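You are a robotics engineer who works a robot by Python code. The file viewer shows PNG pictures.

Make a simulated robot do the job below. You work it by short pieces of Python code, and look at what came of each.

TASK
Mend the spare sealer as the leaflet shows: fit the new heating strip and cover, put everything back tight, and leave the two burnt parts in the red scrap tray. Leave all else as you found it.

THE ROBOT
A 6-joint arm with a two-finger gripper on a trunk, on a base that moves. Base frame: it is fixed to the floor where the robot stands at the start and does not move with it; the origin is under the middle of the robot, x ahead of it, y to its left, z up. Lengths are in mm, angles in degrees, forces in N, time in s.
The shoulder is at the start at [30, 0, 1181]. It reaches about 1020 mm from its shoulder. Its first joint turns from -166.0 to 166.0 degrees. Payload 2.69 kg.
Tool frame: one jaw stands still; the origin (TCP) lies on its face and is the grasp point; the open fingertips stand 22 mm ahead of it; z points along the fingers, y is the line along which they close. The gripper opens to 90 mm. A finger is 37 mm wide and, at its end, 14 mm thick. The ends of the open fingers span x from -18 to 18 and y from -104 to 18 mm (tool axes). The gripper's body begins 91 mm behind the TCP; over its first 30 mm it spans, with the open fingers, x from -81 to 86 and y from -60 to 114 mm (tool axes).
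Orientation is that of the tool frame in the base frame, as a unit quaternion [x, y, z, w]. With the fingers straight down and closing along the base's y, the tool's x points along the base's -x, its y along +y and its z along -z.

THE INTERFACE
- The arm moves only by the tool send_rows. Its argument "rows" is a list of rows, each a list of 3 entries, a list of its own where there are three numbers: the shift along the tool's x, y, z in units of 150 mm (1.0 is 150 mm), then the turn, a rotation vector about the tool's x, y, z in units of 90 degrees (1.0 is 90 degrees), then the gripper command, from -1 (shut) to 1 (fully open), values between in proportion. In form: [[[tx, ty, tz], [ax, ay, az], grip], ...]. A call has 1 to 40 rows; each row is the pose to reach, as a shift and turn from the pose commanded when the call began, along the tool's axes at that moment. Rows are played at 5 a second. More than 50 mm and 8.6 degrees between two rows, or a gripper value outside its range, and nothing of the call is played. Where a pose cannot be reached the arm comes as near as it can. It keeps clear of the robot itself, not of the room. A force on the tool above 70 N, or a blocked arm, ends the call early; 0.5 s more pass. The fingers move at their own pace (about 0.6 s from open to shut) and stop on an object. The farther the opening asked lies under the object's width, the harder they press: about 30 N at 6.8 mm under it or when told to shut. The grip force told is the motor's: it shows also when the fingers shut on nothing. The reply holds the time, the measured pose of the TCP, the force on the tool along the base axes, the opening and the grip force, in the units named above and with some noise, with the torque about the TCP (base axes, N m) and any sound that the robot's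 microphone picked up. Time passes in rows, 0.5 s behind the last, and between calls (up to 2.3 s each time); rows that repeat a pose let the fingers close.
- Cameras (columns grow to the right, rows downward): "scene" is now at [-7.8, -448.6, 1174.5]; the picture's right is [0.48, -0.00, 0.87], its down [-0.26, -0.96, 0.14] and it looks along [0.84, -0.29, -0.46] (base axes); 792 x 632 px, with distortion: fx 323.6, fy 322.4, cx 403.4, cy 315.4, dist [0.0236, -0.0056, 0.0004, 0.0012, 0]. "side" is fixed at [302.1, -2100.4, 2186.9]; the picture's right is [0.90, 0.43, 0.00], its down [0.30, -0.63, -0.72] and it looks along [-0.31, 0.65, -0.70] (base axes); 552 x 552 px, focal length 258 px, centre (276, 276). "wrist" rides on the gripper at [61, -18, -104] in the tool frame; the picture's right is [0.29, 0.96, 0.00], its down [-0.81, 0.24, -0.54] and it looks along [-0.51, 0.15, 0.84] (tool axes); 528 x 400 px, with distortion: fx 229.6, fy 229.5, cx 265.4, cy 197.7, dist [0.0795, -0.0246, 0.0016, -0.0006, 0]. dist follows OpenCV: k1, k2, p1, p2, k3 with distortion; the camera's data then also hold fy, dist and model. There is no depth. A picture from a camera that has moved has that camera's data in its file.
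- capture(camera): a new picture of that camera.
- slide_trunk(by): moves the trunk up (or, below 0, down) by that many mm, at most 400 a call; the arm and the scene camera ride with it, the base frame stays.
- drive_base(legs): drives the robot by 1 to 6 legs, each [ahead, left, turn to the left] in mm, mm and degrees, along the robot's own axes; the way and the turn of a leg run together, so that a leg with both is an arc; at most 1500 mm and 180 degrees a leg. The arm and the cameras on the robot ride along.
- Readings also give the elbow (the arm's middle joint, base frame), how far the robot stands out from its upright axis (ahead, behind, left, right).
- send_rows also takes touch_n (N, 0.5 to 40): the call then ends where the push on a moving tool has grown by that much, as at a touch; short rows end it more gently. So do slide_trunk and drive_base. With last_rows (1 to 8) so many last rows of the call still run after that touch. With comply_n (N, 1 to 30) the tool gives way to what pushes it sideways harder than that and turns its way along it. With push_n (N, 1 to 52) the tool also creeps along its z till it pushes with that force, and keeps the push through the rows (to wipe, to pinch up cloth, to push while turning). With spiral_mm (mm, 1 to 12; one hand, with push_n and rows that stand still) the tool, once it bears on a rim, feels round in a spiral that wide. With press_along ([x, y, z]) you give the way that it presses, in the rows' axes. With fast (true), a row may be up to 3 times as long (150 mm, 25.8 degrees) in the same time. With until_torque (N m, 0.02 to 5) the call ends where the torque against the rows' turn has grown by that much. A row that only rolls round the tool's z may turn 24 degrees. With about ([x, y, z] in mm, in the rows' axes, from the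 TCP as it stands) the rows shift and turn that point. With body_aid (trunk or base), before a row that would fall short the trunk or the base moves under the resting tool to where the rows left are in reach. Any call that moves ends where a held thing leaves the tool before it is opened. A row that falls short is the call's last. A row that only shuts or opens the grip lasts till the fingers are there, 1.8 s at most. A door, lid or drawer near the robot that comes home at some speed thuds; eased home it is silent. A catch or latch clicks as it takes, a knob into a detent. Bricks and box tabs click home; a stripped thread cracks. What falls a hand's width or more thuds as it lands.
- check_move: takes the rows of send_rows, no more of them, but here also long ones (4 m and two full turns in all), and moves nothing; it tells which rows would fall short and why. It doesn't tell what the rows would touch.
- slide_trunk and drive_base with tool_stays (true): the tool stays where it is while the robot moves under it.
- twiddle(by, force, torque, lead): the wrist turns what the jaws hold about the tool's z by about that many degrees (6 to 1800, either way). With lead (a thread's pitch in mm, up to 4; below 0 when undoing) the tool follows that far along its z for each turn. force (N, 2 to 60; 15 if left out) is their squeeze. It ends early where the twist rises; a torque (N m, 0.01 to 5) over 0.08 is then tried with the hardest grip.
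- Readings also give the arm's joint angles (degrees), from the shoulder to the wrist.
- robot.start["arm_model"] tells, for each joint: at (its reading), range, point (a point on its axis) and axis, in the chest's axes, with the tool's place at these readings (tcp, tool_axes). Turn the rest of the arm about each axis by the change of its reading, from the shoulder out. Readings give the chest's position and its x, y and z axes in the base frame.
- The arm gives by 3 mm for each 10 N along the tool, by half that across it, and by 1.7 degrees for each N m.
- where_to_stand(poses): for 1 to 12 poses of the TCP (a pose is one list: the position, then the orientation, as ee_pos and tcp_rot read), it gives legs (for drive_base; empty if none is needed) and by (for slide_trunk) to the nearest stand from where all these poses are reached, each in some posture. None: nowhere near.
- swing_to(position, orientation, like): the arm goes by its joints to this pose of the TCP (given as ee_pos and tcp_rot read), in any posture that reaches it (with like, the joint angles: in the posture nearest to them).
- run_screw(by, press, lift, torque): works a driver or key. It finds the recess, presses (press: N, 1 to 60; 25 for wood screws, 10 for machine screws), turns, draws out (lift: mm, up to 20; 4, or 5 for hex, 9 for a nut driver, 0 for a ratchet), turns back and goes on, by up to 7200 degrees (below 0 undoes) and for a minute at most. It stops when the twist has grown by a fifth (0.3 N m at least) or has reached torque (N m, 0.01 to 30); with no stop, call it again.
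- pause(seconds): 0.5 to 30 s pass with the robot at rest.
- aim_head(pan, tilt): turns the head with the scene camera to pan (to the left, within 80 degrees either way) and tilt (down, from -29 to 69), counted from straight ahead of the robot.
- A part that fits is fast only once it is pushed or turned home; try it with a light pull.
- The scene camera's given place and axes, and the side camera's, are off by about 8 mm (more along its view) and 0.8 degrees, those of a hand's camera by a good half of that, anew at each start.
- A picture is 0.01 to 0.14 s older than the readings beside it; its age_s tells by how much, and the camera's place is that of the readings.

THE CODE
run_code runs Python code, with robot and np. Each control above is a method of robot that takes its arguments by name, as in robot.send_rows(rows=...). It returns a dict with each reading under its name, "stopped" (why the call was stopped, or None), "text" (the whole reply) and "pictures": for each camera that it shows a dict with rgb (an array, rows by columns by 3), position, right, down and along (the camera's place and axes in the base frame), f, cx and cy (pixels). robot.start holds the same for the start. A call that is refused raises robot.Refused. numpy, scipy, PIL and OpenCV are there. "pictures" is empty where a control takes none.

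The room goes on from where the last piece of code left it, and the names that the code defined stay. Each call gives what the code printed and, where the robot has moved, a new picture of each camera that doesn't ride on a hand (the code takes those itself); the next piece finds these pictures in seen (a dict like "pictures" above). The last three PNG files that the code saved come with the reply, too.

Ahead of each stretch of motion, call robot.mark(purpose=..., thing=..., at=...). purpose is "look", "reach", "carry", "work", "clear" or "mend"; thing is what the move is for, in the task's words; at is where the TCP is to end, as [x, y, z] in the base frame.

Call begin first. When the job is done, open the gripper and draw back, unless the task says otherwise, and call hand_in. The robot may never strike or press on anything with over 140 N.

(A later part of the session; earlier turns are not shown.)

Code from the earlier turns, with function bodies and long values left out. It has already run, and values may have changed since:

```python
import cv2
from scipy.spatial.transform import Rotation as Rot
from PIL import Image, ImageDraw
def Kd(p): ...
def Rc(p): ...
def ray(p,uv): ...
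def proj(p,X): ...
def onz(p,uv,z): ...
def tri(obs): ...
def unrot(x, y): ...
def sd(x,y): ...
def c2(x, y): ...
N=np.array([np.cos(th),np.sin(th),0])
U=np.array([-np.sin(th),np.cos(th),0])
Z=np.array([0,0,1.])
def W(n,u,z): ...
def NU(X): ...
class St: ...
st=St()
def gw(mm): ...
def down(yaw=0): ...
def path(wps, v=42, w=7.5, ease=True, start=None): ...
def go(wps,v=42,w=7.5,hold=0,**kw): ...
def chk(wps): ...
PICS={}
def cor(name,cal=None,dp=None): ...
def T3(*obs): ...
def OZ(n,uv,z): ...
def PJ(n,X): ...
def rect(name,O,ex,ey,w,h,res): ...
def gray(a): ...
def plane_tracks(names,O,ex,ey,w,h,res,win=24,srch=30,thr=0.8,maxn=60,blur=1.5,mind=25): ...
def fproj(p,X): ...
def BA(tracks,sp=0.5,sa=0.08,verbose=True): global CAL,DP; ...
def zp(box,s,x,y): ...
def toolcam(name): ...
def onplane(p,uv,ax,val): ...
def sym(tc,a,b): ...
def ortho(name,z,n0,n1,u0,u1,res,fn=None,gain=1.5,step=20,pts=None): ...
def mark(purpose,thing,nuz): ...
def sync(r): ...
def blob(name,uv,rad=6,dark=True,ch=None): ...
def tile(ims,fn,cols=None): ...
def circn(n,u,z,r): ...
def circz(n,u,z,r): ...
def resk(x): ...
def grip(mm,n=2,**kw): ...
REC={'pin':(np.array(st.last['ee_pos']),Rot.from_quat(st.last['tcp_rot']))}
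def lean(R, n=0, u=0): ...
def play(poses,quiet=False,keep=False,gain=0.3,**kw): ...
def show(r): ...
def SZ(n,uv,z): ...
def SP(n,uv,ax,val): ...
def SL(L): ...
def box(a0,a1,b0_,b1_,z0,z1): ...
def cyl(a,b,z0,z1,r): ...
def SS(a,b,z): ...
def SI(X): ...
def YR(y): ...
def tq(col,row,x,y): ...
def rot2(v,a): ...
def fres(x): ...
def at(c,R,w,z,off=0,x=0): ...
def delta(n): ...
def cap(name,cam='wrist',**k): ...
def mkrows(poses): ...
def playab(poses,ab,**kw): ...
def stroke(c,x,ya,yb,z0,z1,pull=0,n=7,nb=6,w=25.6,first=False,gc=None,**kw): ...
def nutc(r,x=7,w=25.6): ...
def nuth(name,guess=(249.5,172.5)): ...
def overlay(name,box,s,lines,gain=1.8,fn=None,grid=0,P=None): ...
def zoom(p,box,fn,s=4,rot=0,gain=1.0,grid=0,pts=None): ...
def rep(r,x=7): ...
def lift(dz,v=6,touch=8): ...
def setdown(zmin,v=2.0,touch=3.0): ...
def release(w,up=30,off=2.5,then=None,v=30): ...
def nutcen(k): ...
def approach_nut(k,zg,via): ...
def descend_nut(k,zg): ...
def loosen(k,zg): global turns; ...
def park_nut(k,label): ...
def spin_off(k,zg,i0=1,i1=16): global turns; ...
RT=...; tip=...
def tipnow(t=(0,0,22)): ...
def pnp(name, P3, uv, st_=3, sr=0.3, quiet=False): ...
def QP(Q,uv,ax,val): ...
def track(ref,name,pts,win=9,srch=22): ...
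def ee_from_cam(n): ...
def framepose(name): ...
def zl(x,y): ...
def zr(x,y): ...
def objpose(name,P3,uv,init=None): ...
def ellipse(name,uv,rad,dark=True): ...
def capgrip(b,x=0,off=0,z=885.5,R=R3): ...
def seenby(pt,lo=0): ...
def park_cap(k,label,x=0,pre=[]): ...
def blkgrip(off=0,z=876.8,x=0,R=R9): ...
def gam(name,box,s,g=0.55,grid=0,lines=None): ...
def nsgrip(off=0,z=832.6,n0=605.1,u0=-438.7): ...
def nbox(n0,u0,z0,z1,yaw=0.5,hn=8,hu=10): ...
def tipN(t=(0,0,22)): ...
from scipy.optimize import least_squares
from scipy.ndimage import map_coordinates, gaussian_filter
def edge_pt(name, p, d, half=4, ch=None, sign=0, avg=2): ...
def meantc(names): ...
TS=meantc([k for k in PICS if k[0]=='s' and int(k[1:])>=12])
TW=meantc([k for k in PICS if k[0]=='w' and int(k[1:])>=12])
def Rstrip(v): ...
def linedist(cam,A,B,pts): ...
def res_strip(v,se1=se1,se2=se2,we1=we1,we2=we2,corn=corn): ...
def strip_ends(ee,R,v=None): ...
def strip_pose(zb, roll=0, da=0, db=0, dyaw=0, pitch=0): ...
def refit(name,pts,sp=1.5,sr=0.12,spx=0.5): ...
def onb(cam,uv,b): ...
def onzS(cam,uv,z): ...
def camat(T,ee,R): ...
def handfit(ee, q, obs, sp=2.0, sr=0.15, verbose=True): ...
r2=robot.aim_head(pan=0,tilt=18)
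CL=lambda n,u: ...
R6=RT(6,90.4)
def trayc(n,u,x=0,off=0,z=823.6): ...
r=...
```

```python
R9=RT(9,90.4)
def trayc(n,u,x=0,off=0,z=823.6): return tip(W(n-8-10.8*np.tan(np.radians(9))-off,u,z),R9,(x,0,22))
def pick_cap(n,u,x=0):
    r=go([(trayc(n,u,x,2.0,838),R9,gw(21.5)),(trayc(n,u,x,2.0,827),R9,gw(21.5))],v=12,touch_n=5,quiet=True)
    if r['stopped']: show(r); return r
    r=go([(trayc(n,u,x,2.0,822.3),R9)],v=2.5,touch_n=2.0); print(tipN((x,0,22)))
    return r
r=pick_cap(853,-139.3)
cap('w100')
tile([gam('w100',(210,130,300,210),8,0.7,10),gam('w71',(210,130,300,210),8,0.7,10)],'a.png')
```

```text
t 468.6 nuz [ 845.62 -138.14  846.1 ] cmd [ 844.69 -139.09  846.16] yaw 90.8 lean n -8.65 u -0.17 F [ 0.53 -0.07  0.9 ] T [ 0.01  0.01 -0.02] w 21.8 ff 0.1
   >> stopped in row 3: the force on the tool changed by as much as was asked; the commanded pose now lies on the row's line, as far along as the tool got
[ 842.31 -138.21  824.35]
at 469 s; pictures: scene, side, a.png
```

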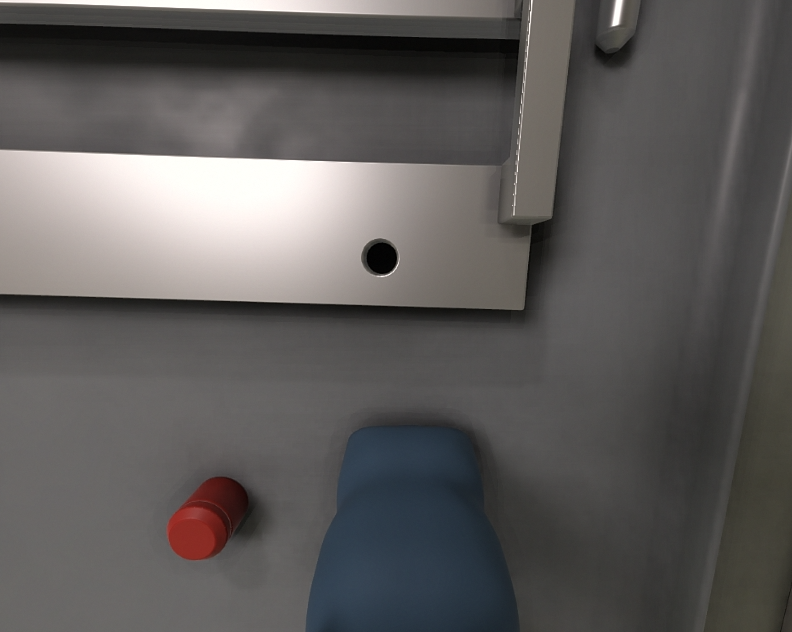

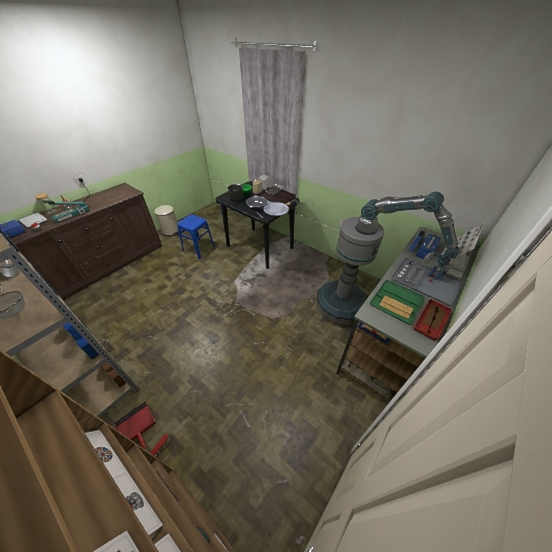

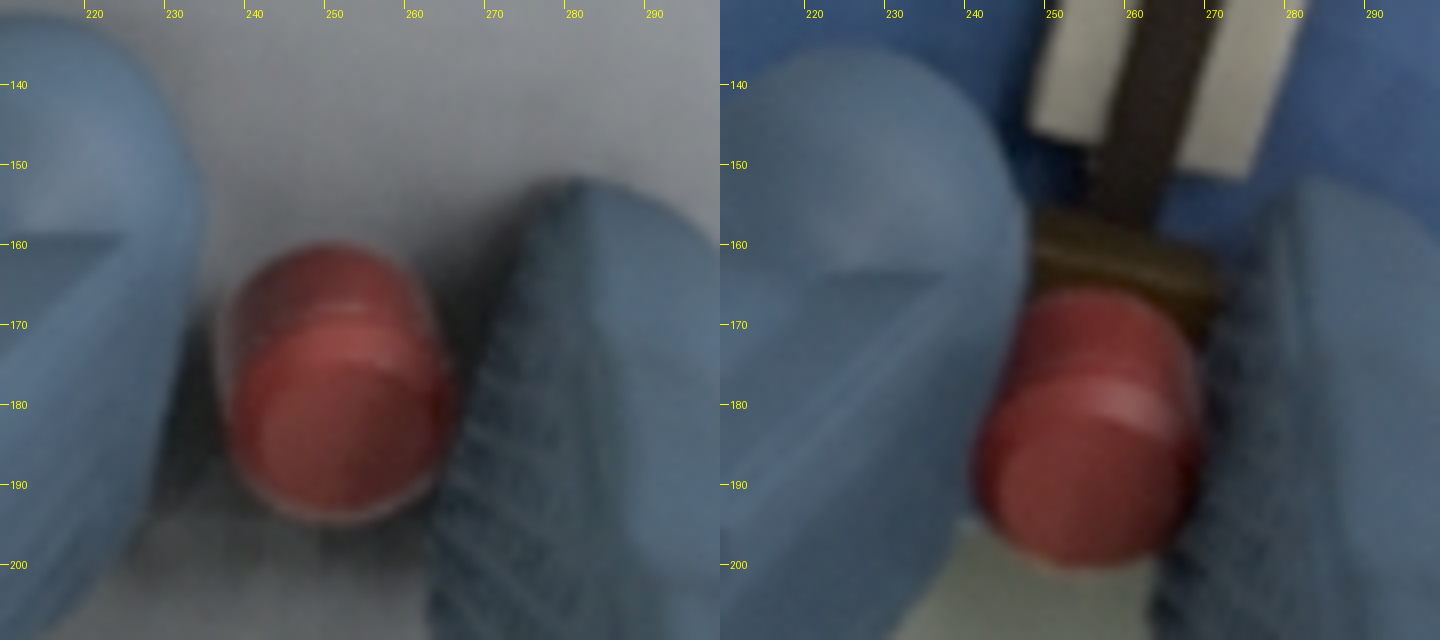

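```python
c0=onplane(TW,(252,184),2,8.2); c1=onplane(TW,(255.7,191),2,4.6); print(c0.round(1),c1.round(1))
gap=c1[1]-c0[1]-0.2; print('gap',gap)
p=st.p+N*gap+Z*0.1
r=play([(st.p+N*gap*0.7+Z*0.2,st.R,gw(21.5)),(p,st.R,gw(21.5)),(p,st.R,gw(18)),(p,st.R,gw(6)),(p,st.R,gw(6))],keep=True); print(tipN())
cap('w101')
tile([gam('w100',(210,130,300,210),8,0.7,10),gam('w101',(210,130,300,210),8,0.7,10)],'a.png')
```

```text
[ 0.2 -9.3  8.2] [-1.5 -6.7  4.6]
gap 2.445066384405096
t 470.2 nuz [ 847.3  -138.23  845.3 ] cmd [ 847.14 -139.09  846.26] yaw 90.9 lean n -8.81 u -0.20 F [ 0.9  -0.29  0.8 ] T [-0.02 -0.04 -0.05] w 14.0 ff 26.0
   >> mean force: [0.16, -0.21, 0.98]
[ 843.92 -138.31  823.56]
at 470 s; pictures: scene, side, a.png
```

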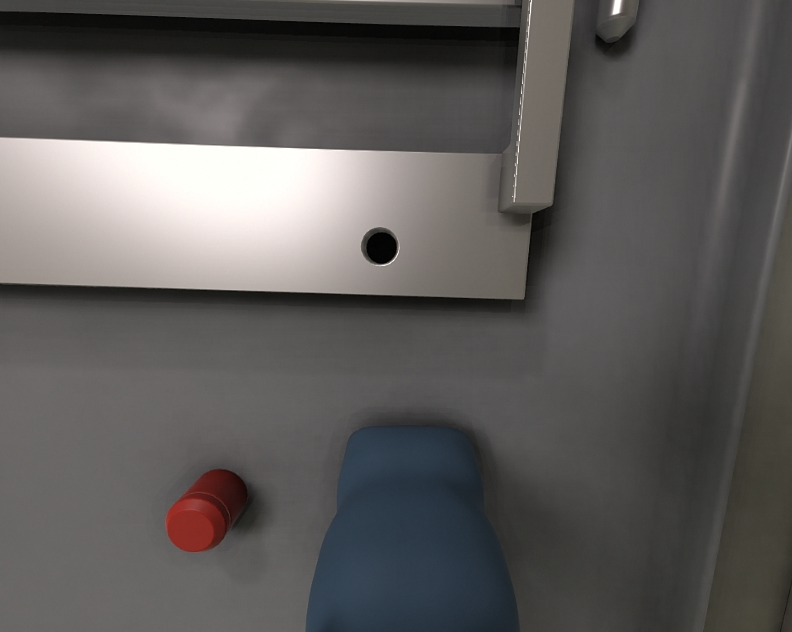

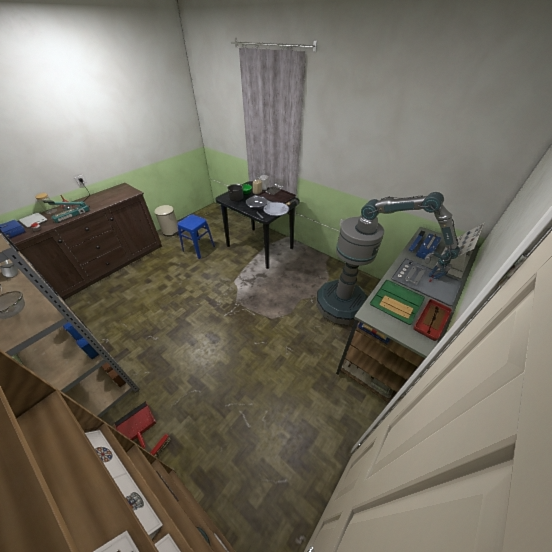

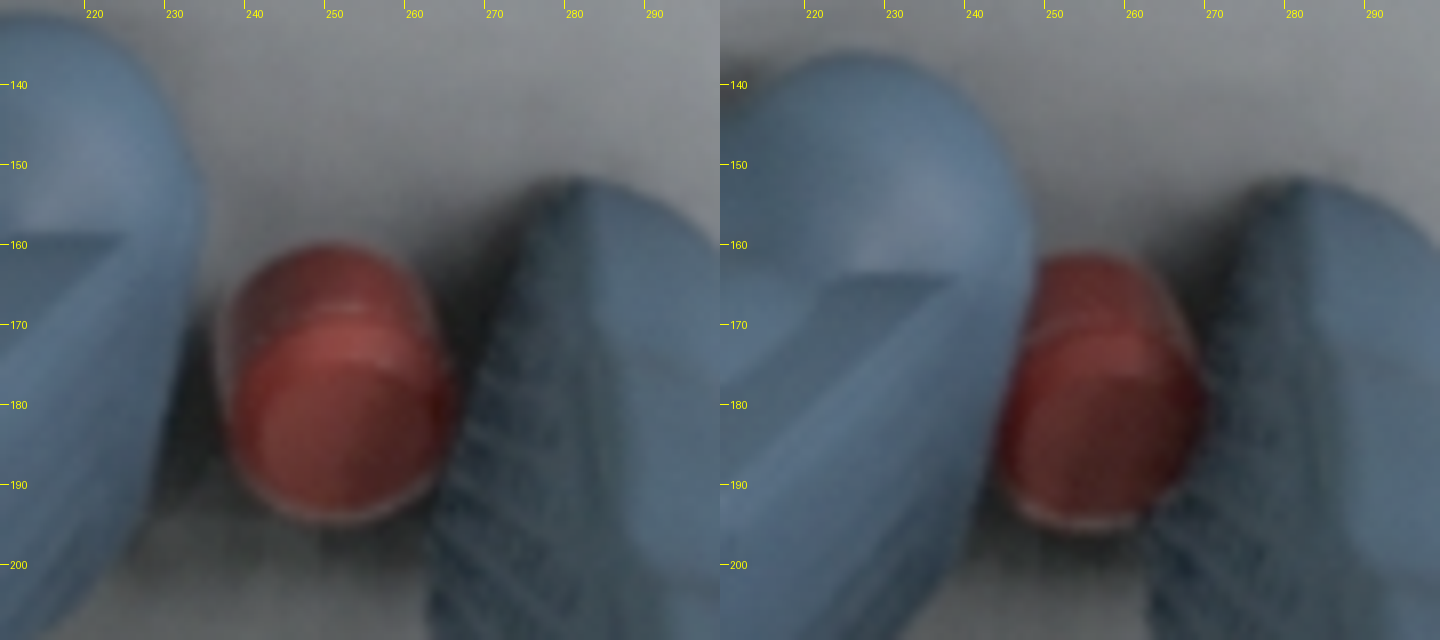

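```python
def cap_pose(V,b,zb,da=0,db=0):
    # V: cap's bottom centre in the tool frame (3), its roll and pitch; hand pose with the cap upright over the post
    R=Rot.from_rotvec(N*np.radians(V[4]))*RT(V[3],90.5)
    return SS(da,b+db,zb)-R.apply(V[:3]),R
VC=np.array([0.2,-9.6,20.8,12.5,0.])
p,Rc_=cap_pose(VC,115,906,da=-1.0)
mark('carry','red cap, left',NU(p-Z*17))
r=go([(st.p+Z*25,st.R),(W(822,-100,925),st.R),(W(765,50,972),RT(11,90.5)),(p+Z*32-U*25,Rc_),(p,Rc_)])
cap('w102'); cap('s102','scene')
tile([gam('w101',(210,130,300,210),8,0.7,10),gam('w102',(210,130,300,210),8,0.7,10)],'a.png')
```

```text
t 474.4 nuz [717.8  331.53 928.8 ] cmd [717.19 328.98 928.51] yaw 91.0 lean n -12.36 u -0.11 F [-0.    0.41 -0.3 ] T [-0.04 -0.02  0.02] w 14.0 ff 27.0
at 474 s; pictures: scene, side, a.png
```

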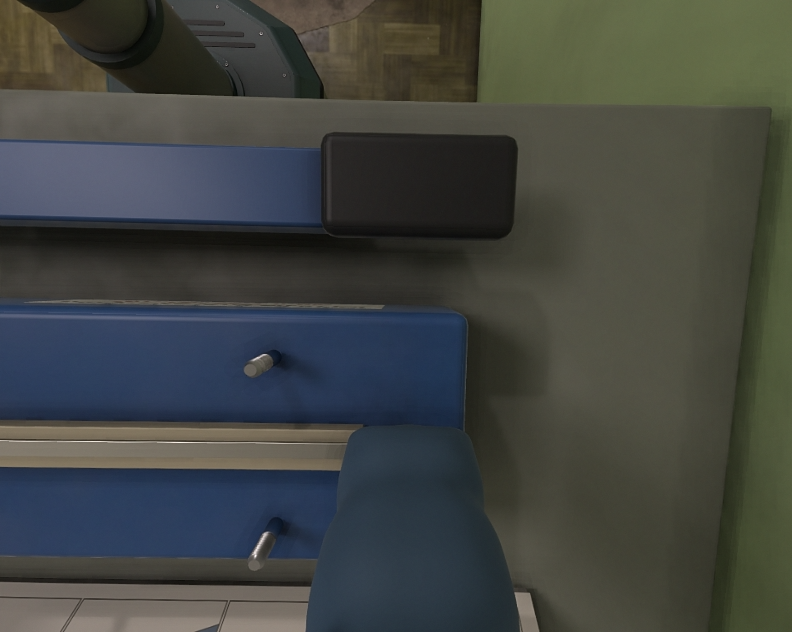

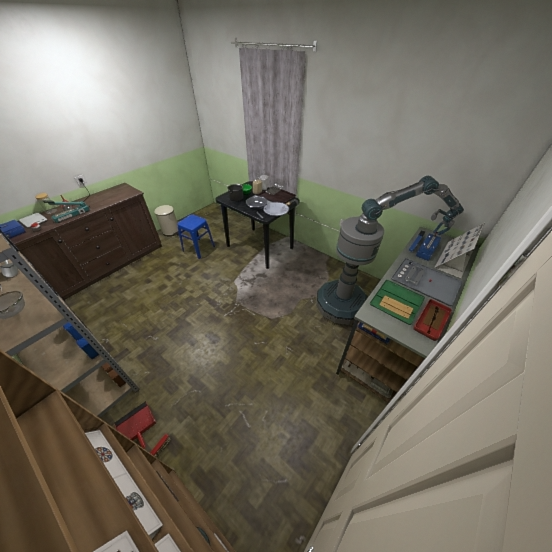

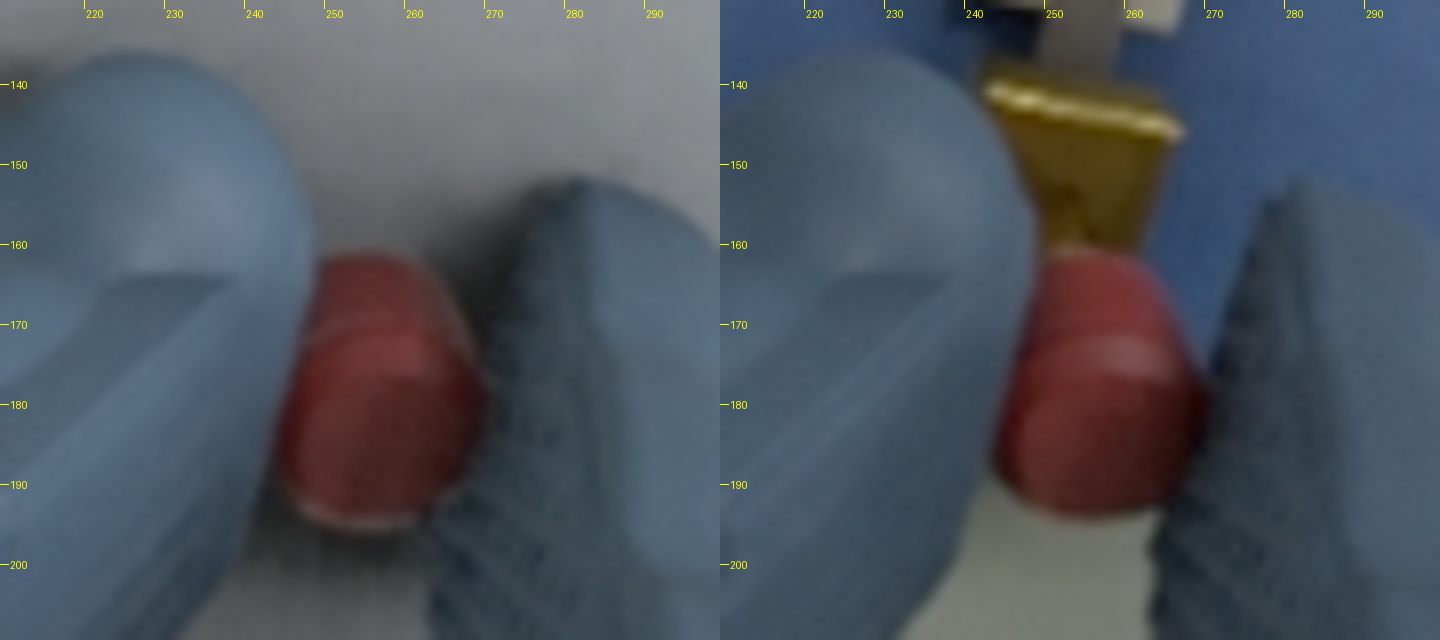

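```python
ang=np.linspace(0,2*np.pi,73)
CAPP=[(7.3,0),(7.6,0.4),(7.6,10.9),(5.8,13.4)]
def cap_rings(V,prof=None):
    R=(Rot.from_rotvec(N*np.radians(V[4]))*RT(V[3],90.5)).inv()
    return [V[:3]+R.apply(np.c_[r*np.cos(ang),r*np.sin(ang),h+0*ang]) for r,h in (prof or CAPP)]
def tool_overlay(name,box,s,rings,g=0.7,T=None):
    im=gam(name,box,s,g,10); d=ImageDraw.Draw(im)
    for L_ in rings:
        d.line([((x-box[0]+.5)*s,(y-box[1]+.5)*s) for x,y in proj(T or TW,L_)],fill=(0,255,0))
    return im
def red_boundary(name,c=(255,178),rmax=24):
    a=PICS[name]['rgb'].astype(float); m=(a[...,0]-a[...,1])/(a.sum(2)+30); out=[]
    for t in np.linspace(0,2*np.pi,48,endpoint=False):
        rr=np.arange(5,rmax,.1); q=np.array(c)+rr[:,None]*[np.cos(t),np.sin(t)]
        v=map_coordinates(m,[q[:,1],q[:,0]],order=1); i=np.argmax(v<0.13); out.append(q[i])
    return np.array(out)
def hull_dist(V,B,prof=None):
    q=np.vstack([proj(TW,L_) for L_ in cap_rings(V,prof)]).astype(np.float32); h=cv2.convexHull(q)
    return np.array([cv2.pointPolygonTest(h,(float(x),float(y)),True) for x,y in B])
B100=red_boundary('w100',(251,178))
def f100(v):
    prof=[(v[2]-.3,0),(v[2],.4),(v[2],v[3]-2.5),(v[2]-1.8,v[3])]
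    return hull_dist(np.array([v[0],v[1],20.7,8.65,0]),B100,prof)
f=least_squares(f100,[0,-11,7.6,13.4],diff_step=None,x_scale=1,loss='soft_l1',f_scale=.4,method='trf',jac=lambda v:np.stack([(f100(v+e*.05)-f100(v-e*.05))/.1 for e in np.eye(4)],1))
print(f.x.round(2),np.abs(f.fun).mean().round(2)); v=f.x; CAPP=[(v[2]-.3,0),(v[2],.4),(v[2],v[3]-2.5),(v[2]-1.8,v[3])]
def fitcap(name,V0,c=(256,178),skip=(150,250)):
    B=red_boundary(name,c); t=np.degrees(np.linspace(0,2*np.pi,48,endpoint=False)); B=B[(t<skip[0])|(t>skip[1])]
    fn=lambda V:np.r_[hull_dist(V,B),(V[2]-V0[2])*1.0,(V[4]-V0[4])*0.3]
    f=least_squares(fn,V0,loss='soft_l1',f_scale=.4,jac=lambda v:np.stack([(fn(v+e*.05)-fn(v-e*.05))/.1 for e in np.eye(5)],1))
    print(name,f.x.round(2),np.abs(f.fun).mean().round(2)); return f.x
VL=fitcap('w102',np.array([0.2,-9.6,20.5,12.5,0.]))
V71=fitcap('w71',np.array([-1,-7.5,17.5,3,0.]),c=(256,184))
tile([tool_overlay('w100',(225,150,285,205),9,cap_rings(np.array([v[0],v[1],20.7,8.65,0]))),tool_overlay('w102',(225,150,285,205),9,cap_rings(VL)),tool_overlay('w71',(225,150,285,205),9,cap_rings(V71))],'a.png')
tile([gam('s102',(235,345,285,385),8,0.7,5),gam('s102',(235,540,285,580),8,0.7,5),gam('w102',(180,30,230,70),8,0.7,5),gam('w102',(295,70,345,110),8,0.7,5)],'b.png',cols=4)
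```

```text
[  0.58 -10.8    7.8   13.51] 0.55
w102 [  1.93 -10.35  20.32  20.88   7.56] 0.86
w71 [ 5.1  -9.1  10.18  6.07 12.66] 0.76
at 474 s; pictures: a.png, b.png
```

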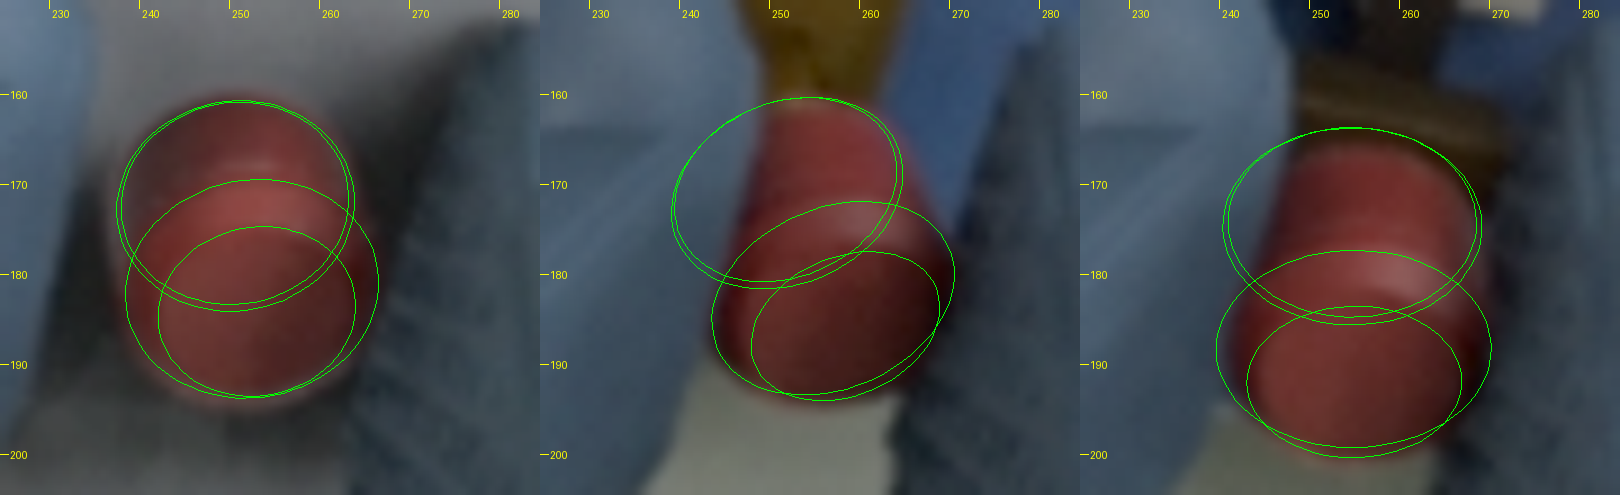

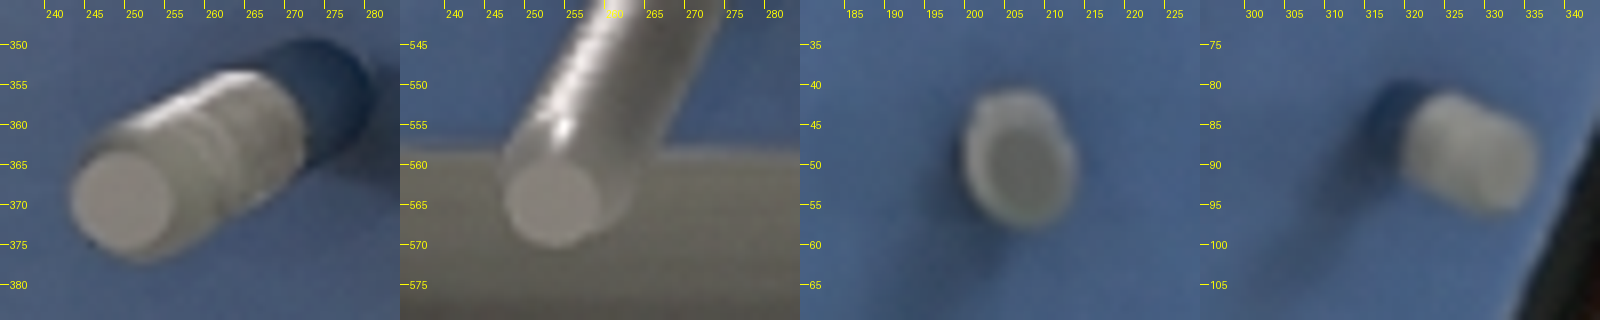

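```python
CAPP=[(7.3,0),(7.6,.4),(7.6,11.2),(5.8,13.6)]
def fitcap(name,V0,c=(256,178),skip=(150,250)):
    B=red_boundary(name,c); t=np.degrees(np.linspace(0,2*np.pi,48,endpoint=False)); B=B[(t<skip[0])|(t>skip[1])]
    mk=lambda v:np.array([v[0],v[1],V0[2],v[2],0])
    fn=lambda v:hull_dist(mk(v),B)-v[3]
    f=least_squares(fn,[V0[0],V0[1],V0[3],0],loss='soft_l1',f_scale=.4,jac=lambda v:np.stack([(fn(v+e*.05)-fn(v-e*.05))/.1 for e in np.eye(4)],1))
    print(name,mk(f.x).round(2),f.x[3].round(2),np.abs(f.fun).mean().round(2)); return mk(f.x)
V100=fitcap('w100',np.array([0,-10,20.7,9,0]),c=(251,178)); V71=fitcap('w71',np.array([-1,-7.5,17.5,3,0.]),c=(256,184)); V76=fitcap('w76',np.array([6,-7.5,19.5,3,0.]),c=(260,172))
VL=fitcap('w102',np.array([0.2,-9.6,20.3,12.5,0.]))
tile([tool_overlay(n,(225,150,285,205),7,cap_rings(V)) for n,V in(('w100',V100),('w71',V71),('w102',VL))],'a.png')
ee,Rh=handfit(PICS['s102']['ee'],PICS['s102']['q'],[(TS,(-34,65,893.8),(249.8,369.5),.5),(TS,(34,65,893.8),(253.4,564.5),.5),(TW,(34,65,893.8),(207.3,50.7),.7),(TW,(-34,65,893.8),(332.5,90.7),.9)])
print('mouth',SI(ee+Rh.apply(VL[:3])).round(2))
cw=camat(TW,ee,Rh); print('block edge',onzS(cw,(243,140.6),888.5).round(1),onzS(cw,(267,145.7),888.5).round(1),'hole',onzS(cw,(253,157.5),888.5).round(1))
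```

```text
w100 [  0.68 -11.46  20.7   11.31   0.  ] -0.57 0.22
w71 [-0.04 -7.82 17.5  -0.53  0.  ] -1.89 0.57
w76 [ 6.62 -7.54 19.5   0.93  0.  ] -2.06 0.27
w102 [ 1.33 -9.95 20.3  15.49  0.  ] -0.51 0.95
hand shift [ 1.17 -1.35 -0.42] rot [-0.    0.02 -0.09] res [ 0.4  1.  -0.1 -0.2  1.6 -0.8  0.1  0.5]
mouth [  1.57 116.2  906.41]
block edge [  7.5 105.1 888.5] [ -8.4 105.2 888.5] hole [ -1.6 114.9 888.5]
at 474 s; pictures: a.png
```

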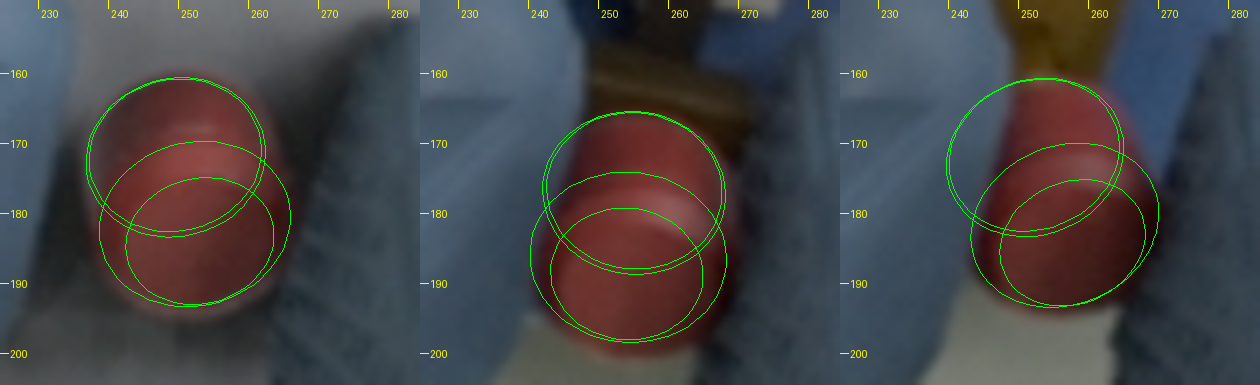

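```python
VL=np.array([1.0,-9.8,20.3,14,0.])
def stud_tips(name,ks,T=None):
    # find the flat tips of studs near where the readings put them
    out=[]
    for a,b in ks:
        cam=camat(T or TS,PICS[name]['ee']+HOFF,Rot.from_quat(PICS[name]['q']))
        q=proj(cam,[SS(a,b,893.8)])[0]; out.append(q)
    return out
HOFF=ee-np.array(PICS['s102']['ee'])
p,Rc_=cap_pose(VL,115,898.8)
p=p-HOFF; print(NU(p))
r=go([(p+Z*3,Rc_),(p,Rc_)],v=3,touch_n=2.5,keep=True)
cap('w103'); cap('s103','scene')
q=stud_tips('s103',[(-34,65),(34,65)]); print(q)
def crop_at(name,q,h=18,s=9,g=0.7): 
    x,y=int(round(q[0])),int(round(q[1])); im=gam(name,(x-h,y-h,x+h,y+h),s,g,5); d=ImageDraw.Draw(im); X=(q[0]-x+h+.5)*s;Y=(q[1]-y+h+.5)*s; d.ellipse([X-2,Y-2,X+2,Y+2],fill=(0,255,0)); return im
tile([crop_at('s103',x) for x in q]+[gam('w103',(235,140,280,200),6,0.7,10)],'a.png')
```

```text
[717.01 330.04 921.29]
t 475.6 nuz [718.78 330.54 920.7 ] cmd [717.01 330.04 921.29] yaw 90.4 lean n -13.84 u -0.08 F [-0.12  0.07  0.  ] T [-0.01 -0.05  0.01] w 14.0 ff 26.9
[array([241.14, 376.82]), array([244.32, 589.59])]
at 476 s; pictures: scene, side, a.png
```

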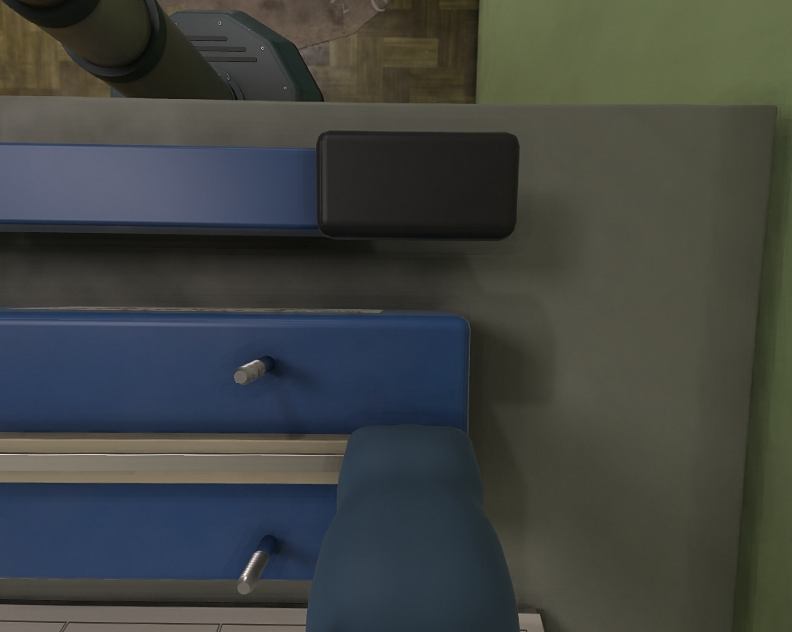

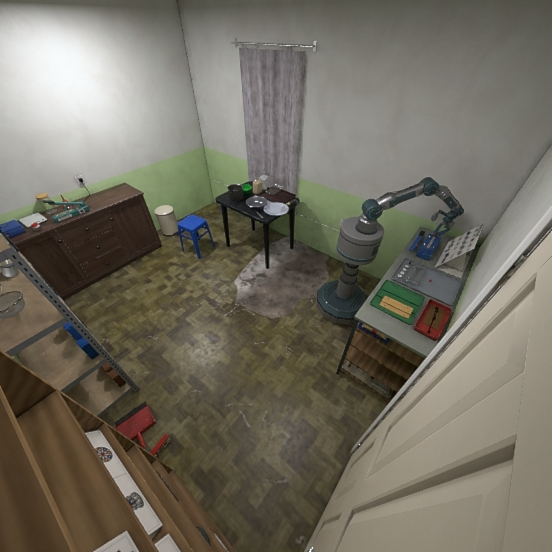

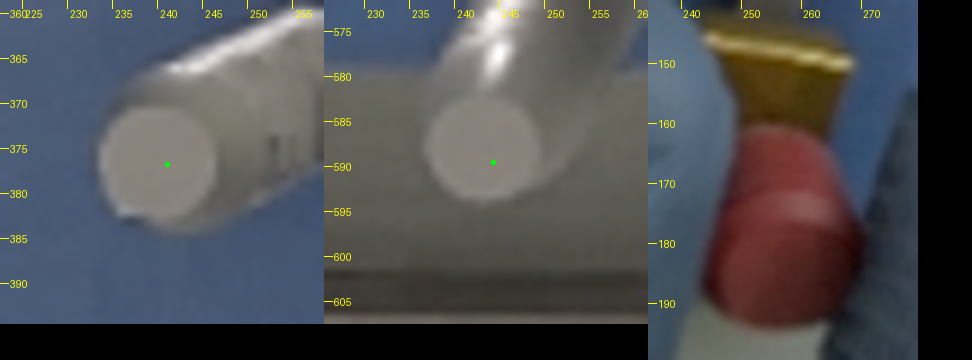

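```python
ee,Rh=handfit(PICS['s103']['ee'],PICS['s103']['q'],[(TS,(-34,65,893.8),(240.0,376.5),.5),(TS,(34,65,893.8),(243.2,587.9),.5)])
print('mouth',SI(ee+Rh.apply(VL[:3])).round(2))
cw=camat(TW,ee,Rh); print('block edge',onzS(cw,(243.8,145.6),888.5).round(1),onzS(cw,(268.6,150.2),888.5).round(1))
```

```text
hand shift [ 1.07 -0.66  0.25] rot [-0. -0.  0.] res [-0.   0.1 -0.  -0. ]
mouth [  1.72 116.15 898.9 ]
block edge [  8.  104.8 888.5] [ -7.8 104.8 888.5]
at 476 s; pictures: none, as the robot has not moved
```

```python
p=st.p-N*1.5-U*1.0
r=go([(p-Z*1.0,st.R),(p-Z*10.5,st.R)],v=2.0,touch_n=3,keep=True)
cap('w104'); cap('s104','scene')
q=stud_tips('s104',[(-34,65),(34,65)]); print(q)
print('mouth',SI(np.array(r['ee_pos'])+HOFF+Rot.from_quat(r['tcp_rot']).apply(VL[:3])).round(2))
tile([crop_at('s104',x) for x in q]+[gam('w104',(235,140,280,200),6,0.7,10)],'a.png')
```

```text
t 477.1 nuz [717.56 328.47 918.3 ] cmd [715.51 329.04 918.3 ] yaw 90.4 lean n -13.84 u -0.08 F [ 0.34 -0.12 -0.6 ] T [0.01 0.   0.05] w 14.0 ff 26.4
   >> stopped in row 5: the force on the tool changed by as much as was asked; the commanded pose now lies on the row's line, as far along as the tool got
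[array([244.09, 383.07]), array([247.19, 600.67])]
mouth [  0.59 113.39 895.82]
at 477 s; pictures: scene, side, a.png
```

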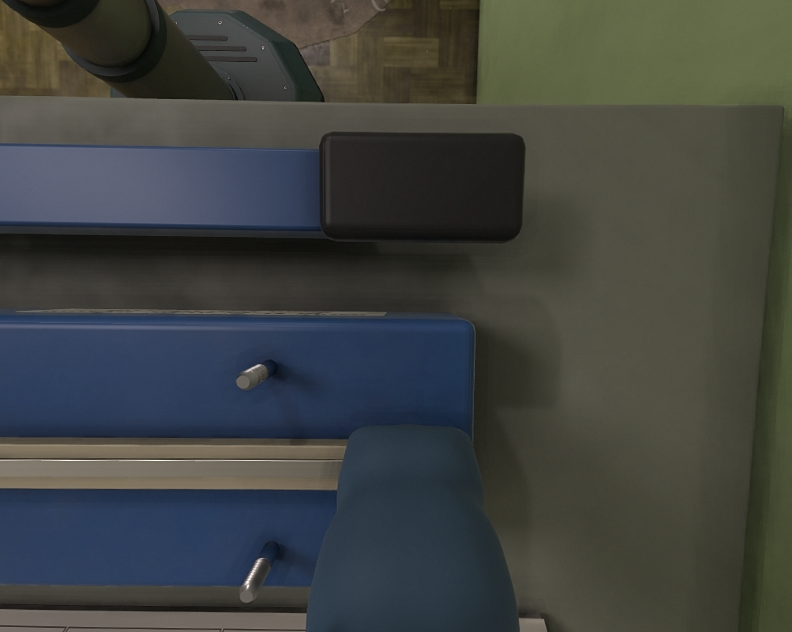

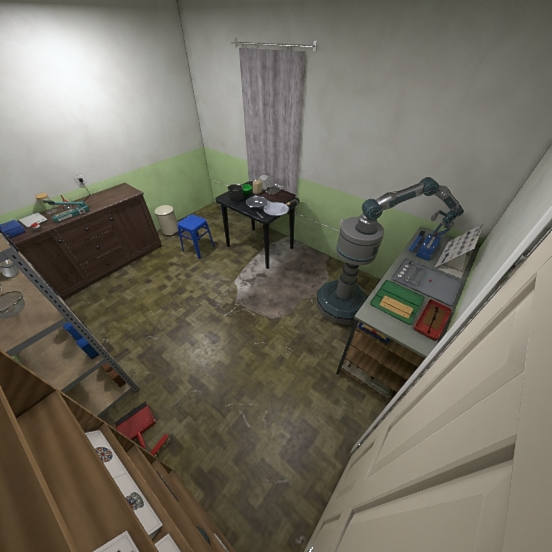

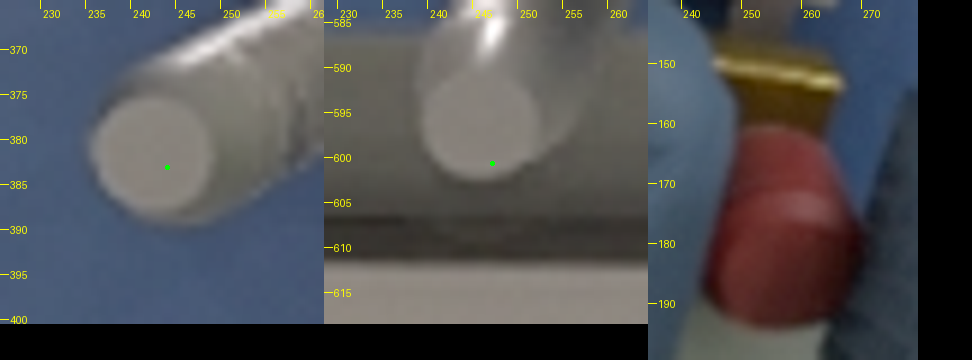

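```python
ee,Rh=handfit(PICS['s104']['ee'],PICS['s104']['q'],[(TS,(-34,65,893.8),(242.5,381.5),.5),(TS,(34,65,893.8),(245.6,596.1),.5)])
print('mouth',SI(ee+Rh.apply(VL[:3])).round(2))
cw=camat(TW,ee,Rh); print('block edge',onzS(cw,(244.8,149.7),888.5).round(1),onzS(cw,(267,153.5),888.5).round(1))
# the same measure for the seated cap before it came off
im=[crop_at('s71',x) for x in stud_tips('s71',[(-34,65),(34,65)])]; tile(im,'a.png')
```

```text
hand shift [ 1.23 -0.17  0.98] rot [-0.01 -0.    0.01] res [-0.  0.  0.  0.]
mouth [  0.65 114.57 897.22]
block edge [  6.2 104.9 888.5] [ -7.9 104.8 888.5]
at 477 s; pictures: a.png
```

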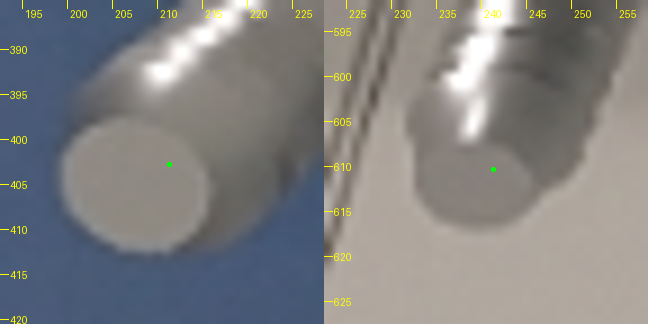

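```python
mark('work','red cap, left',NU(st.p-Z*8.5))
p=st.p-N*0.3+U*0.2
r=go([(p-Z*11,st.R)],v=2.0,touch_n=9,keep=True)
cap('w105'); cap('s105','scene')
q=stud_tips('s105',[(-34,65),(34,65)]); print(q)
print('mouth',SI(np.array(r['ee_pos'])+HOFF+Rot.from_quat(r['tcp_rot']).apply(VL[:3])).round(2))
tile([crop_at('s105',x) for x in q]+[gam('w105',(235,140,280,200),6,0.7,10)],'a.png')
```

```text
t 479.3 nuz [717.58 328.78 914.1 ] cmd [715.4  329.12 914.17] yaw 90.4 lean n -13.84 u -0.08 F [ 0.12  0.34 -0.3 ] T [ 0.01  0.   -0.03] w 14.0 ff 26.0
   >> stopped in row 7: the force on the tool changed by as much as was asked; the commanded pose now lies on the row's line, as far along as the tool got
[array([235.58, 387.09]), array([239.13, 614.2 ])]
mouth [  0.61 113.71 891.62]
at 479 s; pictures: scene, side, a.png
```

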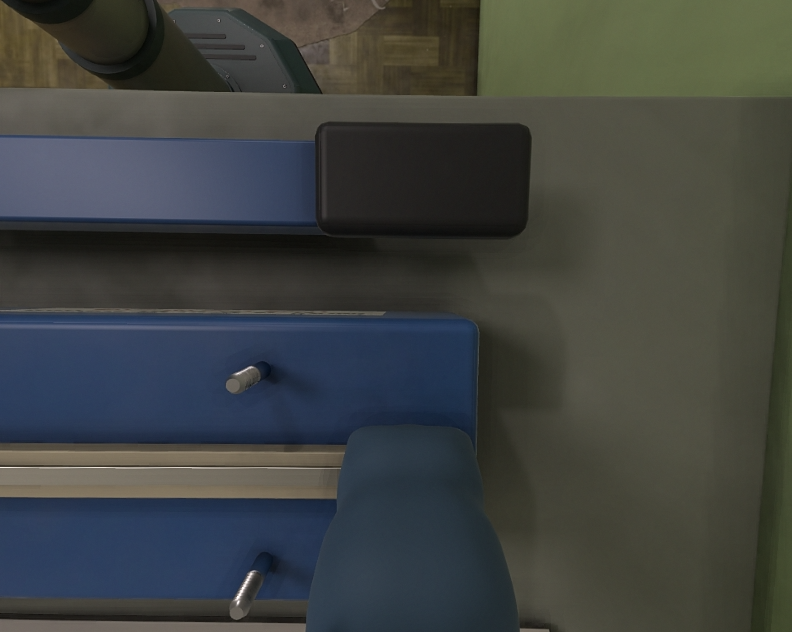

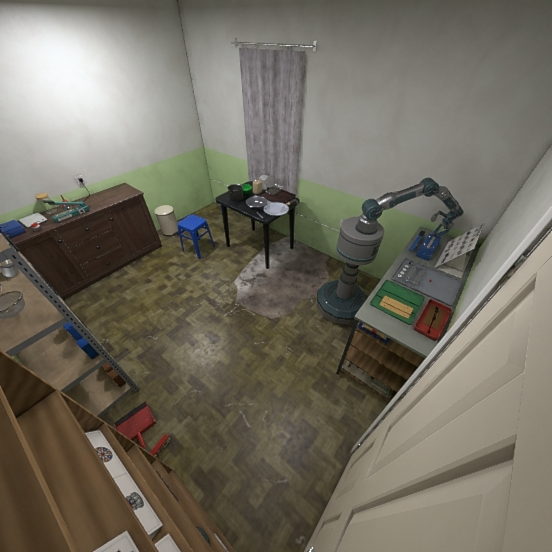

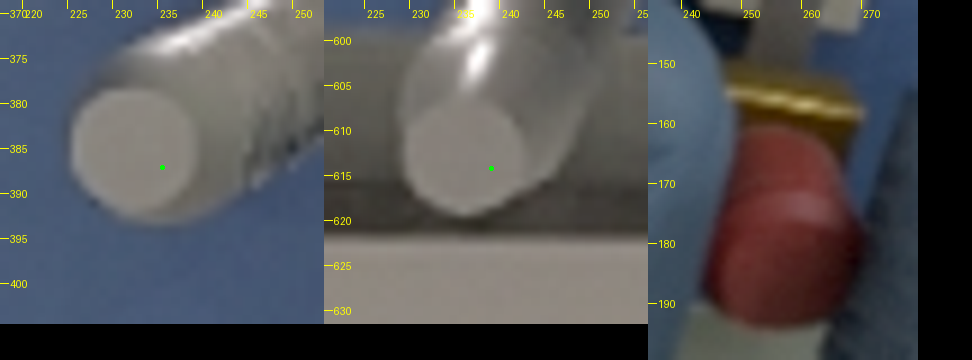

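```python
ee,Rh=handfit(PICS['s105']['ee'],PICS['s105']['q'],[(TS,(-34,65,893.8),(232.5,385.2),.5),(TS,(34,65,893.8),(236.0,612.8),.5)])
print('mouth',SI(ee+Rh.apply(VL[:3])).round(2))
p=st.p+N*0.8
r=go([(p-Z*12,st.R)],v=2.5,touch_n=24,keep=True)
cap('w106'); cap('s106','scene')
q=stud_tips('s106',[(-34,65),(34,65)]); print(q)
print('mouth',SI(np.array(r['ee_pos'])+HOFF+Rot.from_quat(r['tcp_rot']).apply(VL[:3])).round(2))
tile([crop_at('s106',x) for x in q]+[gam('w106',(235,140,280,200),6,0.7,10)],'a.png')
```

```text
hand shift [ 1.7  -0.51 -0.52] rot [0.   0.01 0.02] res [-0.1  0.1  0.1 -0.1]
mouth [  1.14 114.54 891.53]
t 481.2 nuz [718.38 328.89 911.9 ] cmd [715.57 329.12 911.71] yaw 90.4 lean n -13.75 u -0.15 F [-1.89 -0.69  3.7 ] T [-0.01 -0.12 -0.01] w 14.0 ff 25.9
   >> heard: snap
   >> stopped in row 6: the force on the tool changed by as much as was asked; the commanded pose now lies on the row's line, as far along as the tool got
[array([231.11, 386.42]), array([235.1 , 618.64])]
mouth [  1.45 113.78 889.43]
at 481 s; pictures: scene, side, a.png
```

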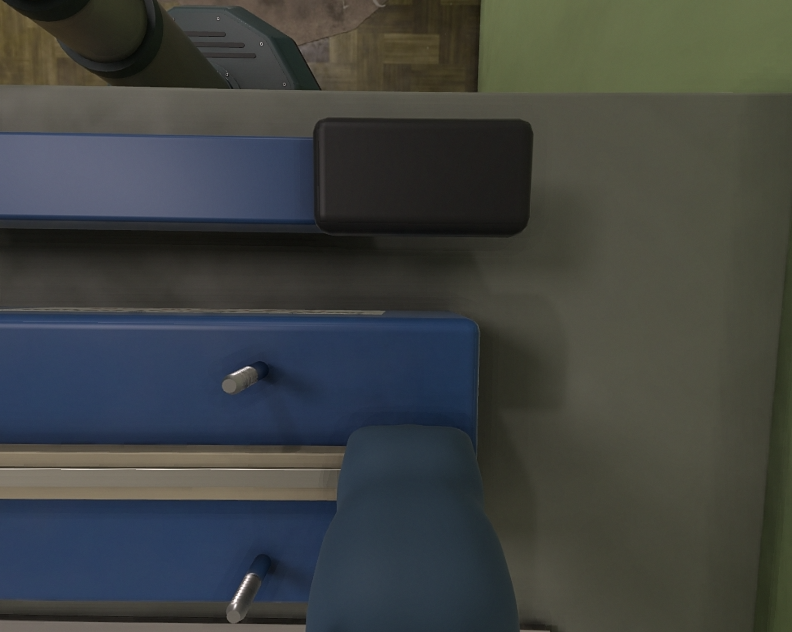

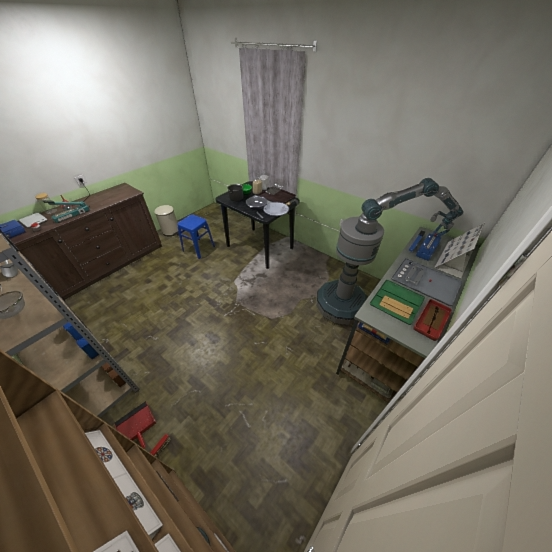

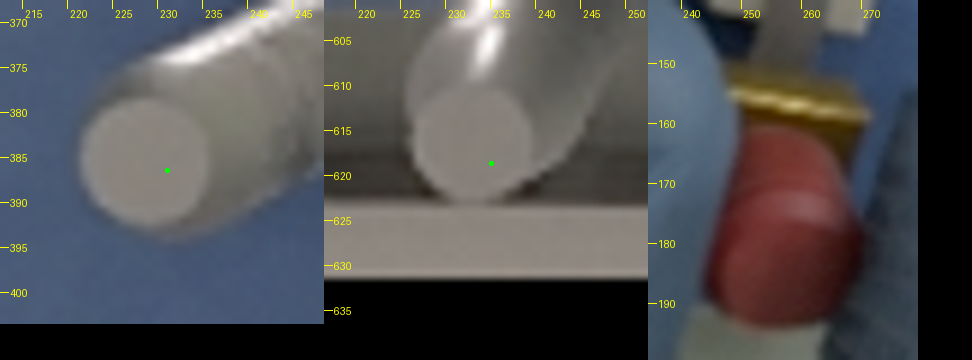

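```python
p0=st.p.copy()
r=play([(p0+N*.6+Z*1.0,st.R,st.g)]+[(p0+N*.6+Z*2.0,st.R,st.g)]*3,keep=True)
cap('w107'); cap('s107','scene')
tile([gam('w106',(235,140,280,200),8,0.7,10),gam('w107',(235,140,280,200),8,0.7,10)],'a.png')
```

```text
t 482.1 nuz [718.18 328.84 912.  ] cmd [716.17 329.12 913.71] yaw 90.5 lean n -13.65 u -0.23 F [ 2.79 -0.01 -4.3 ] T [-0.   -0.06 -0.02] w 14.0 ff 26.1
   >> mean force: [1.99, -0.86, -3.22]
at 482 s; pictures: scene, side, a.png
```

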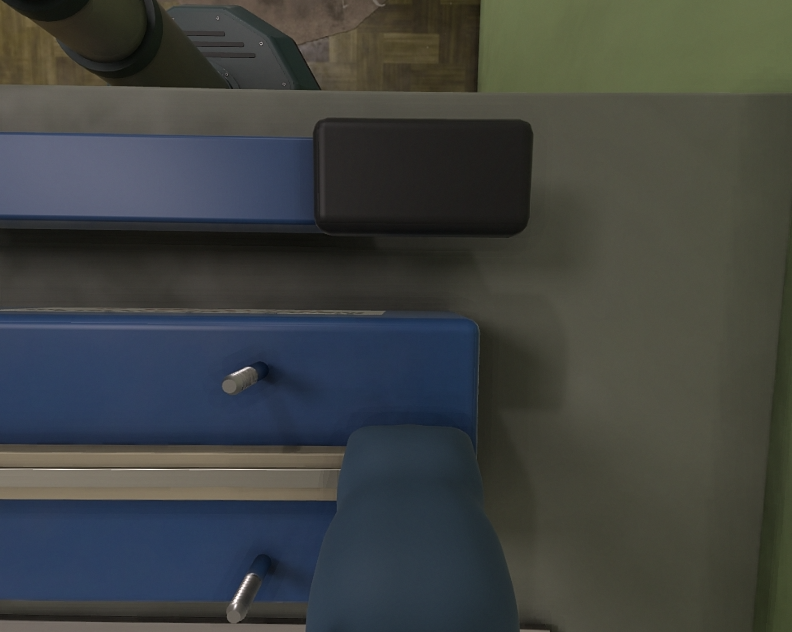

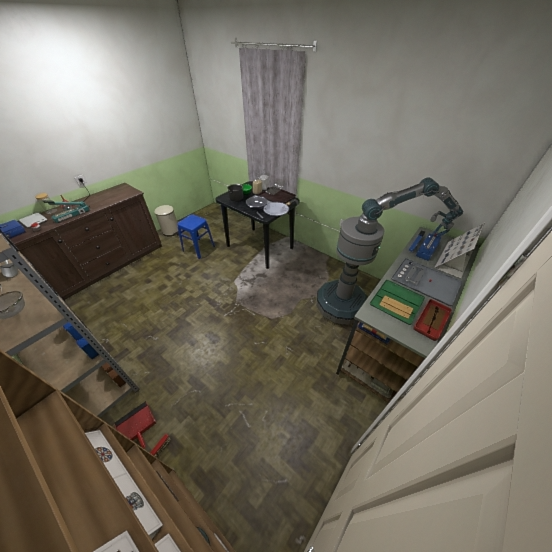

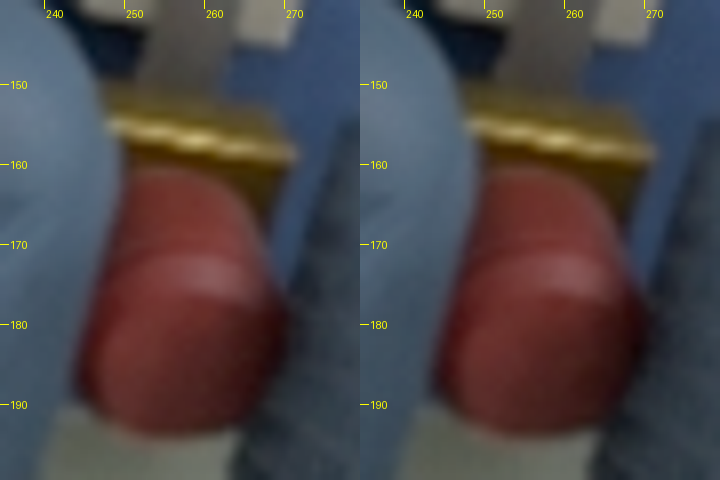

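```python
mark('clear','red cap, left',NU(st.p+Z*35))
st.p=st.p.copy()
p=st.p-Z*1.0
ps=[(p,st.R,gw(21.5)),(p-N*1.0+Z*0.5,st.R,gw(21.5))]; ps+=path([(p-N*1.5+Z*36,st.R)],v=30,start=ps[-1]); r=play(ps)
cap('w108'); cap('s108','scene')
mark('reach','red cap, right',NU(trayc(854.5,-195,7)))
r=go([(W(728,270,968),RT(12,90.4)),(W(770,40,972),RT(10,90.4)),(W(835,-168,912),R9),(trayc(854.5,-195,7,2.0,848),R9)])
cap('w109'); cap('s109','scene')
CL=lambda n,u:[circz(n,u,823,7.6),circz(n,u,834.5,7.6),circz(n,u,837,5.8)]
tile([gam('w108',(200,110,300,200),7,0.7,10),gam('w109',(200,110,300,200),7,0.7,10,CL(854.5,-195))],'a.png')
```

```text
t 483.4 nuz [715.05 326.17 946.2 ] cmd [714.78 328.24 947.96] yaw 90.5 lean n -13.83 u -0.09 F [-0.07 -0.12 -0.2 ] T [-0.02 -0.   -0.01] w 21.1 ff 0.2
t 487.4 nuz [ 846.32 -187.52  869.5 ] cmd [ 846.19 -187.82  869.66] yaw 90.5 lean n -9.20 u -0.31 F [ 0.21  1.19 -0.6 ] T [-0.03 -0.02 -0.02] w 21.1 ff 0.1
at 487 s; pictures: scene, side, a.png
```

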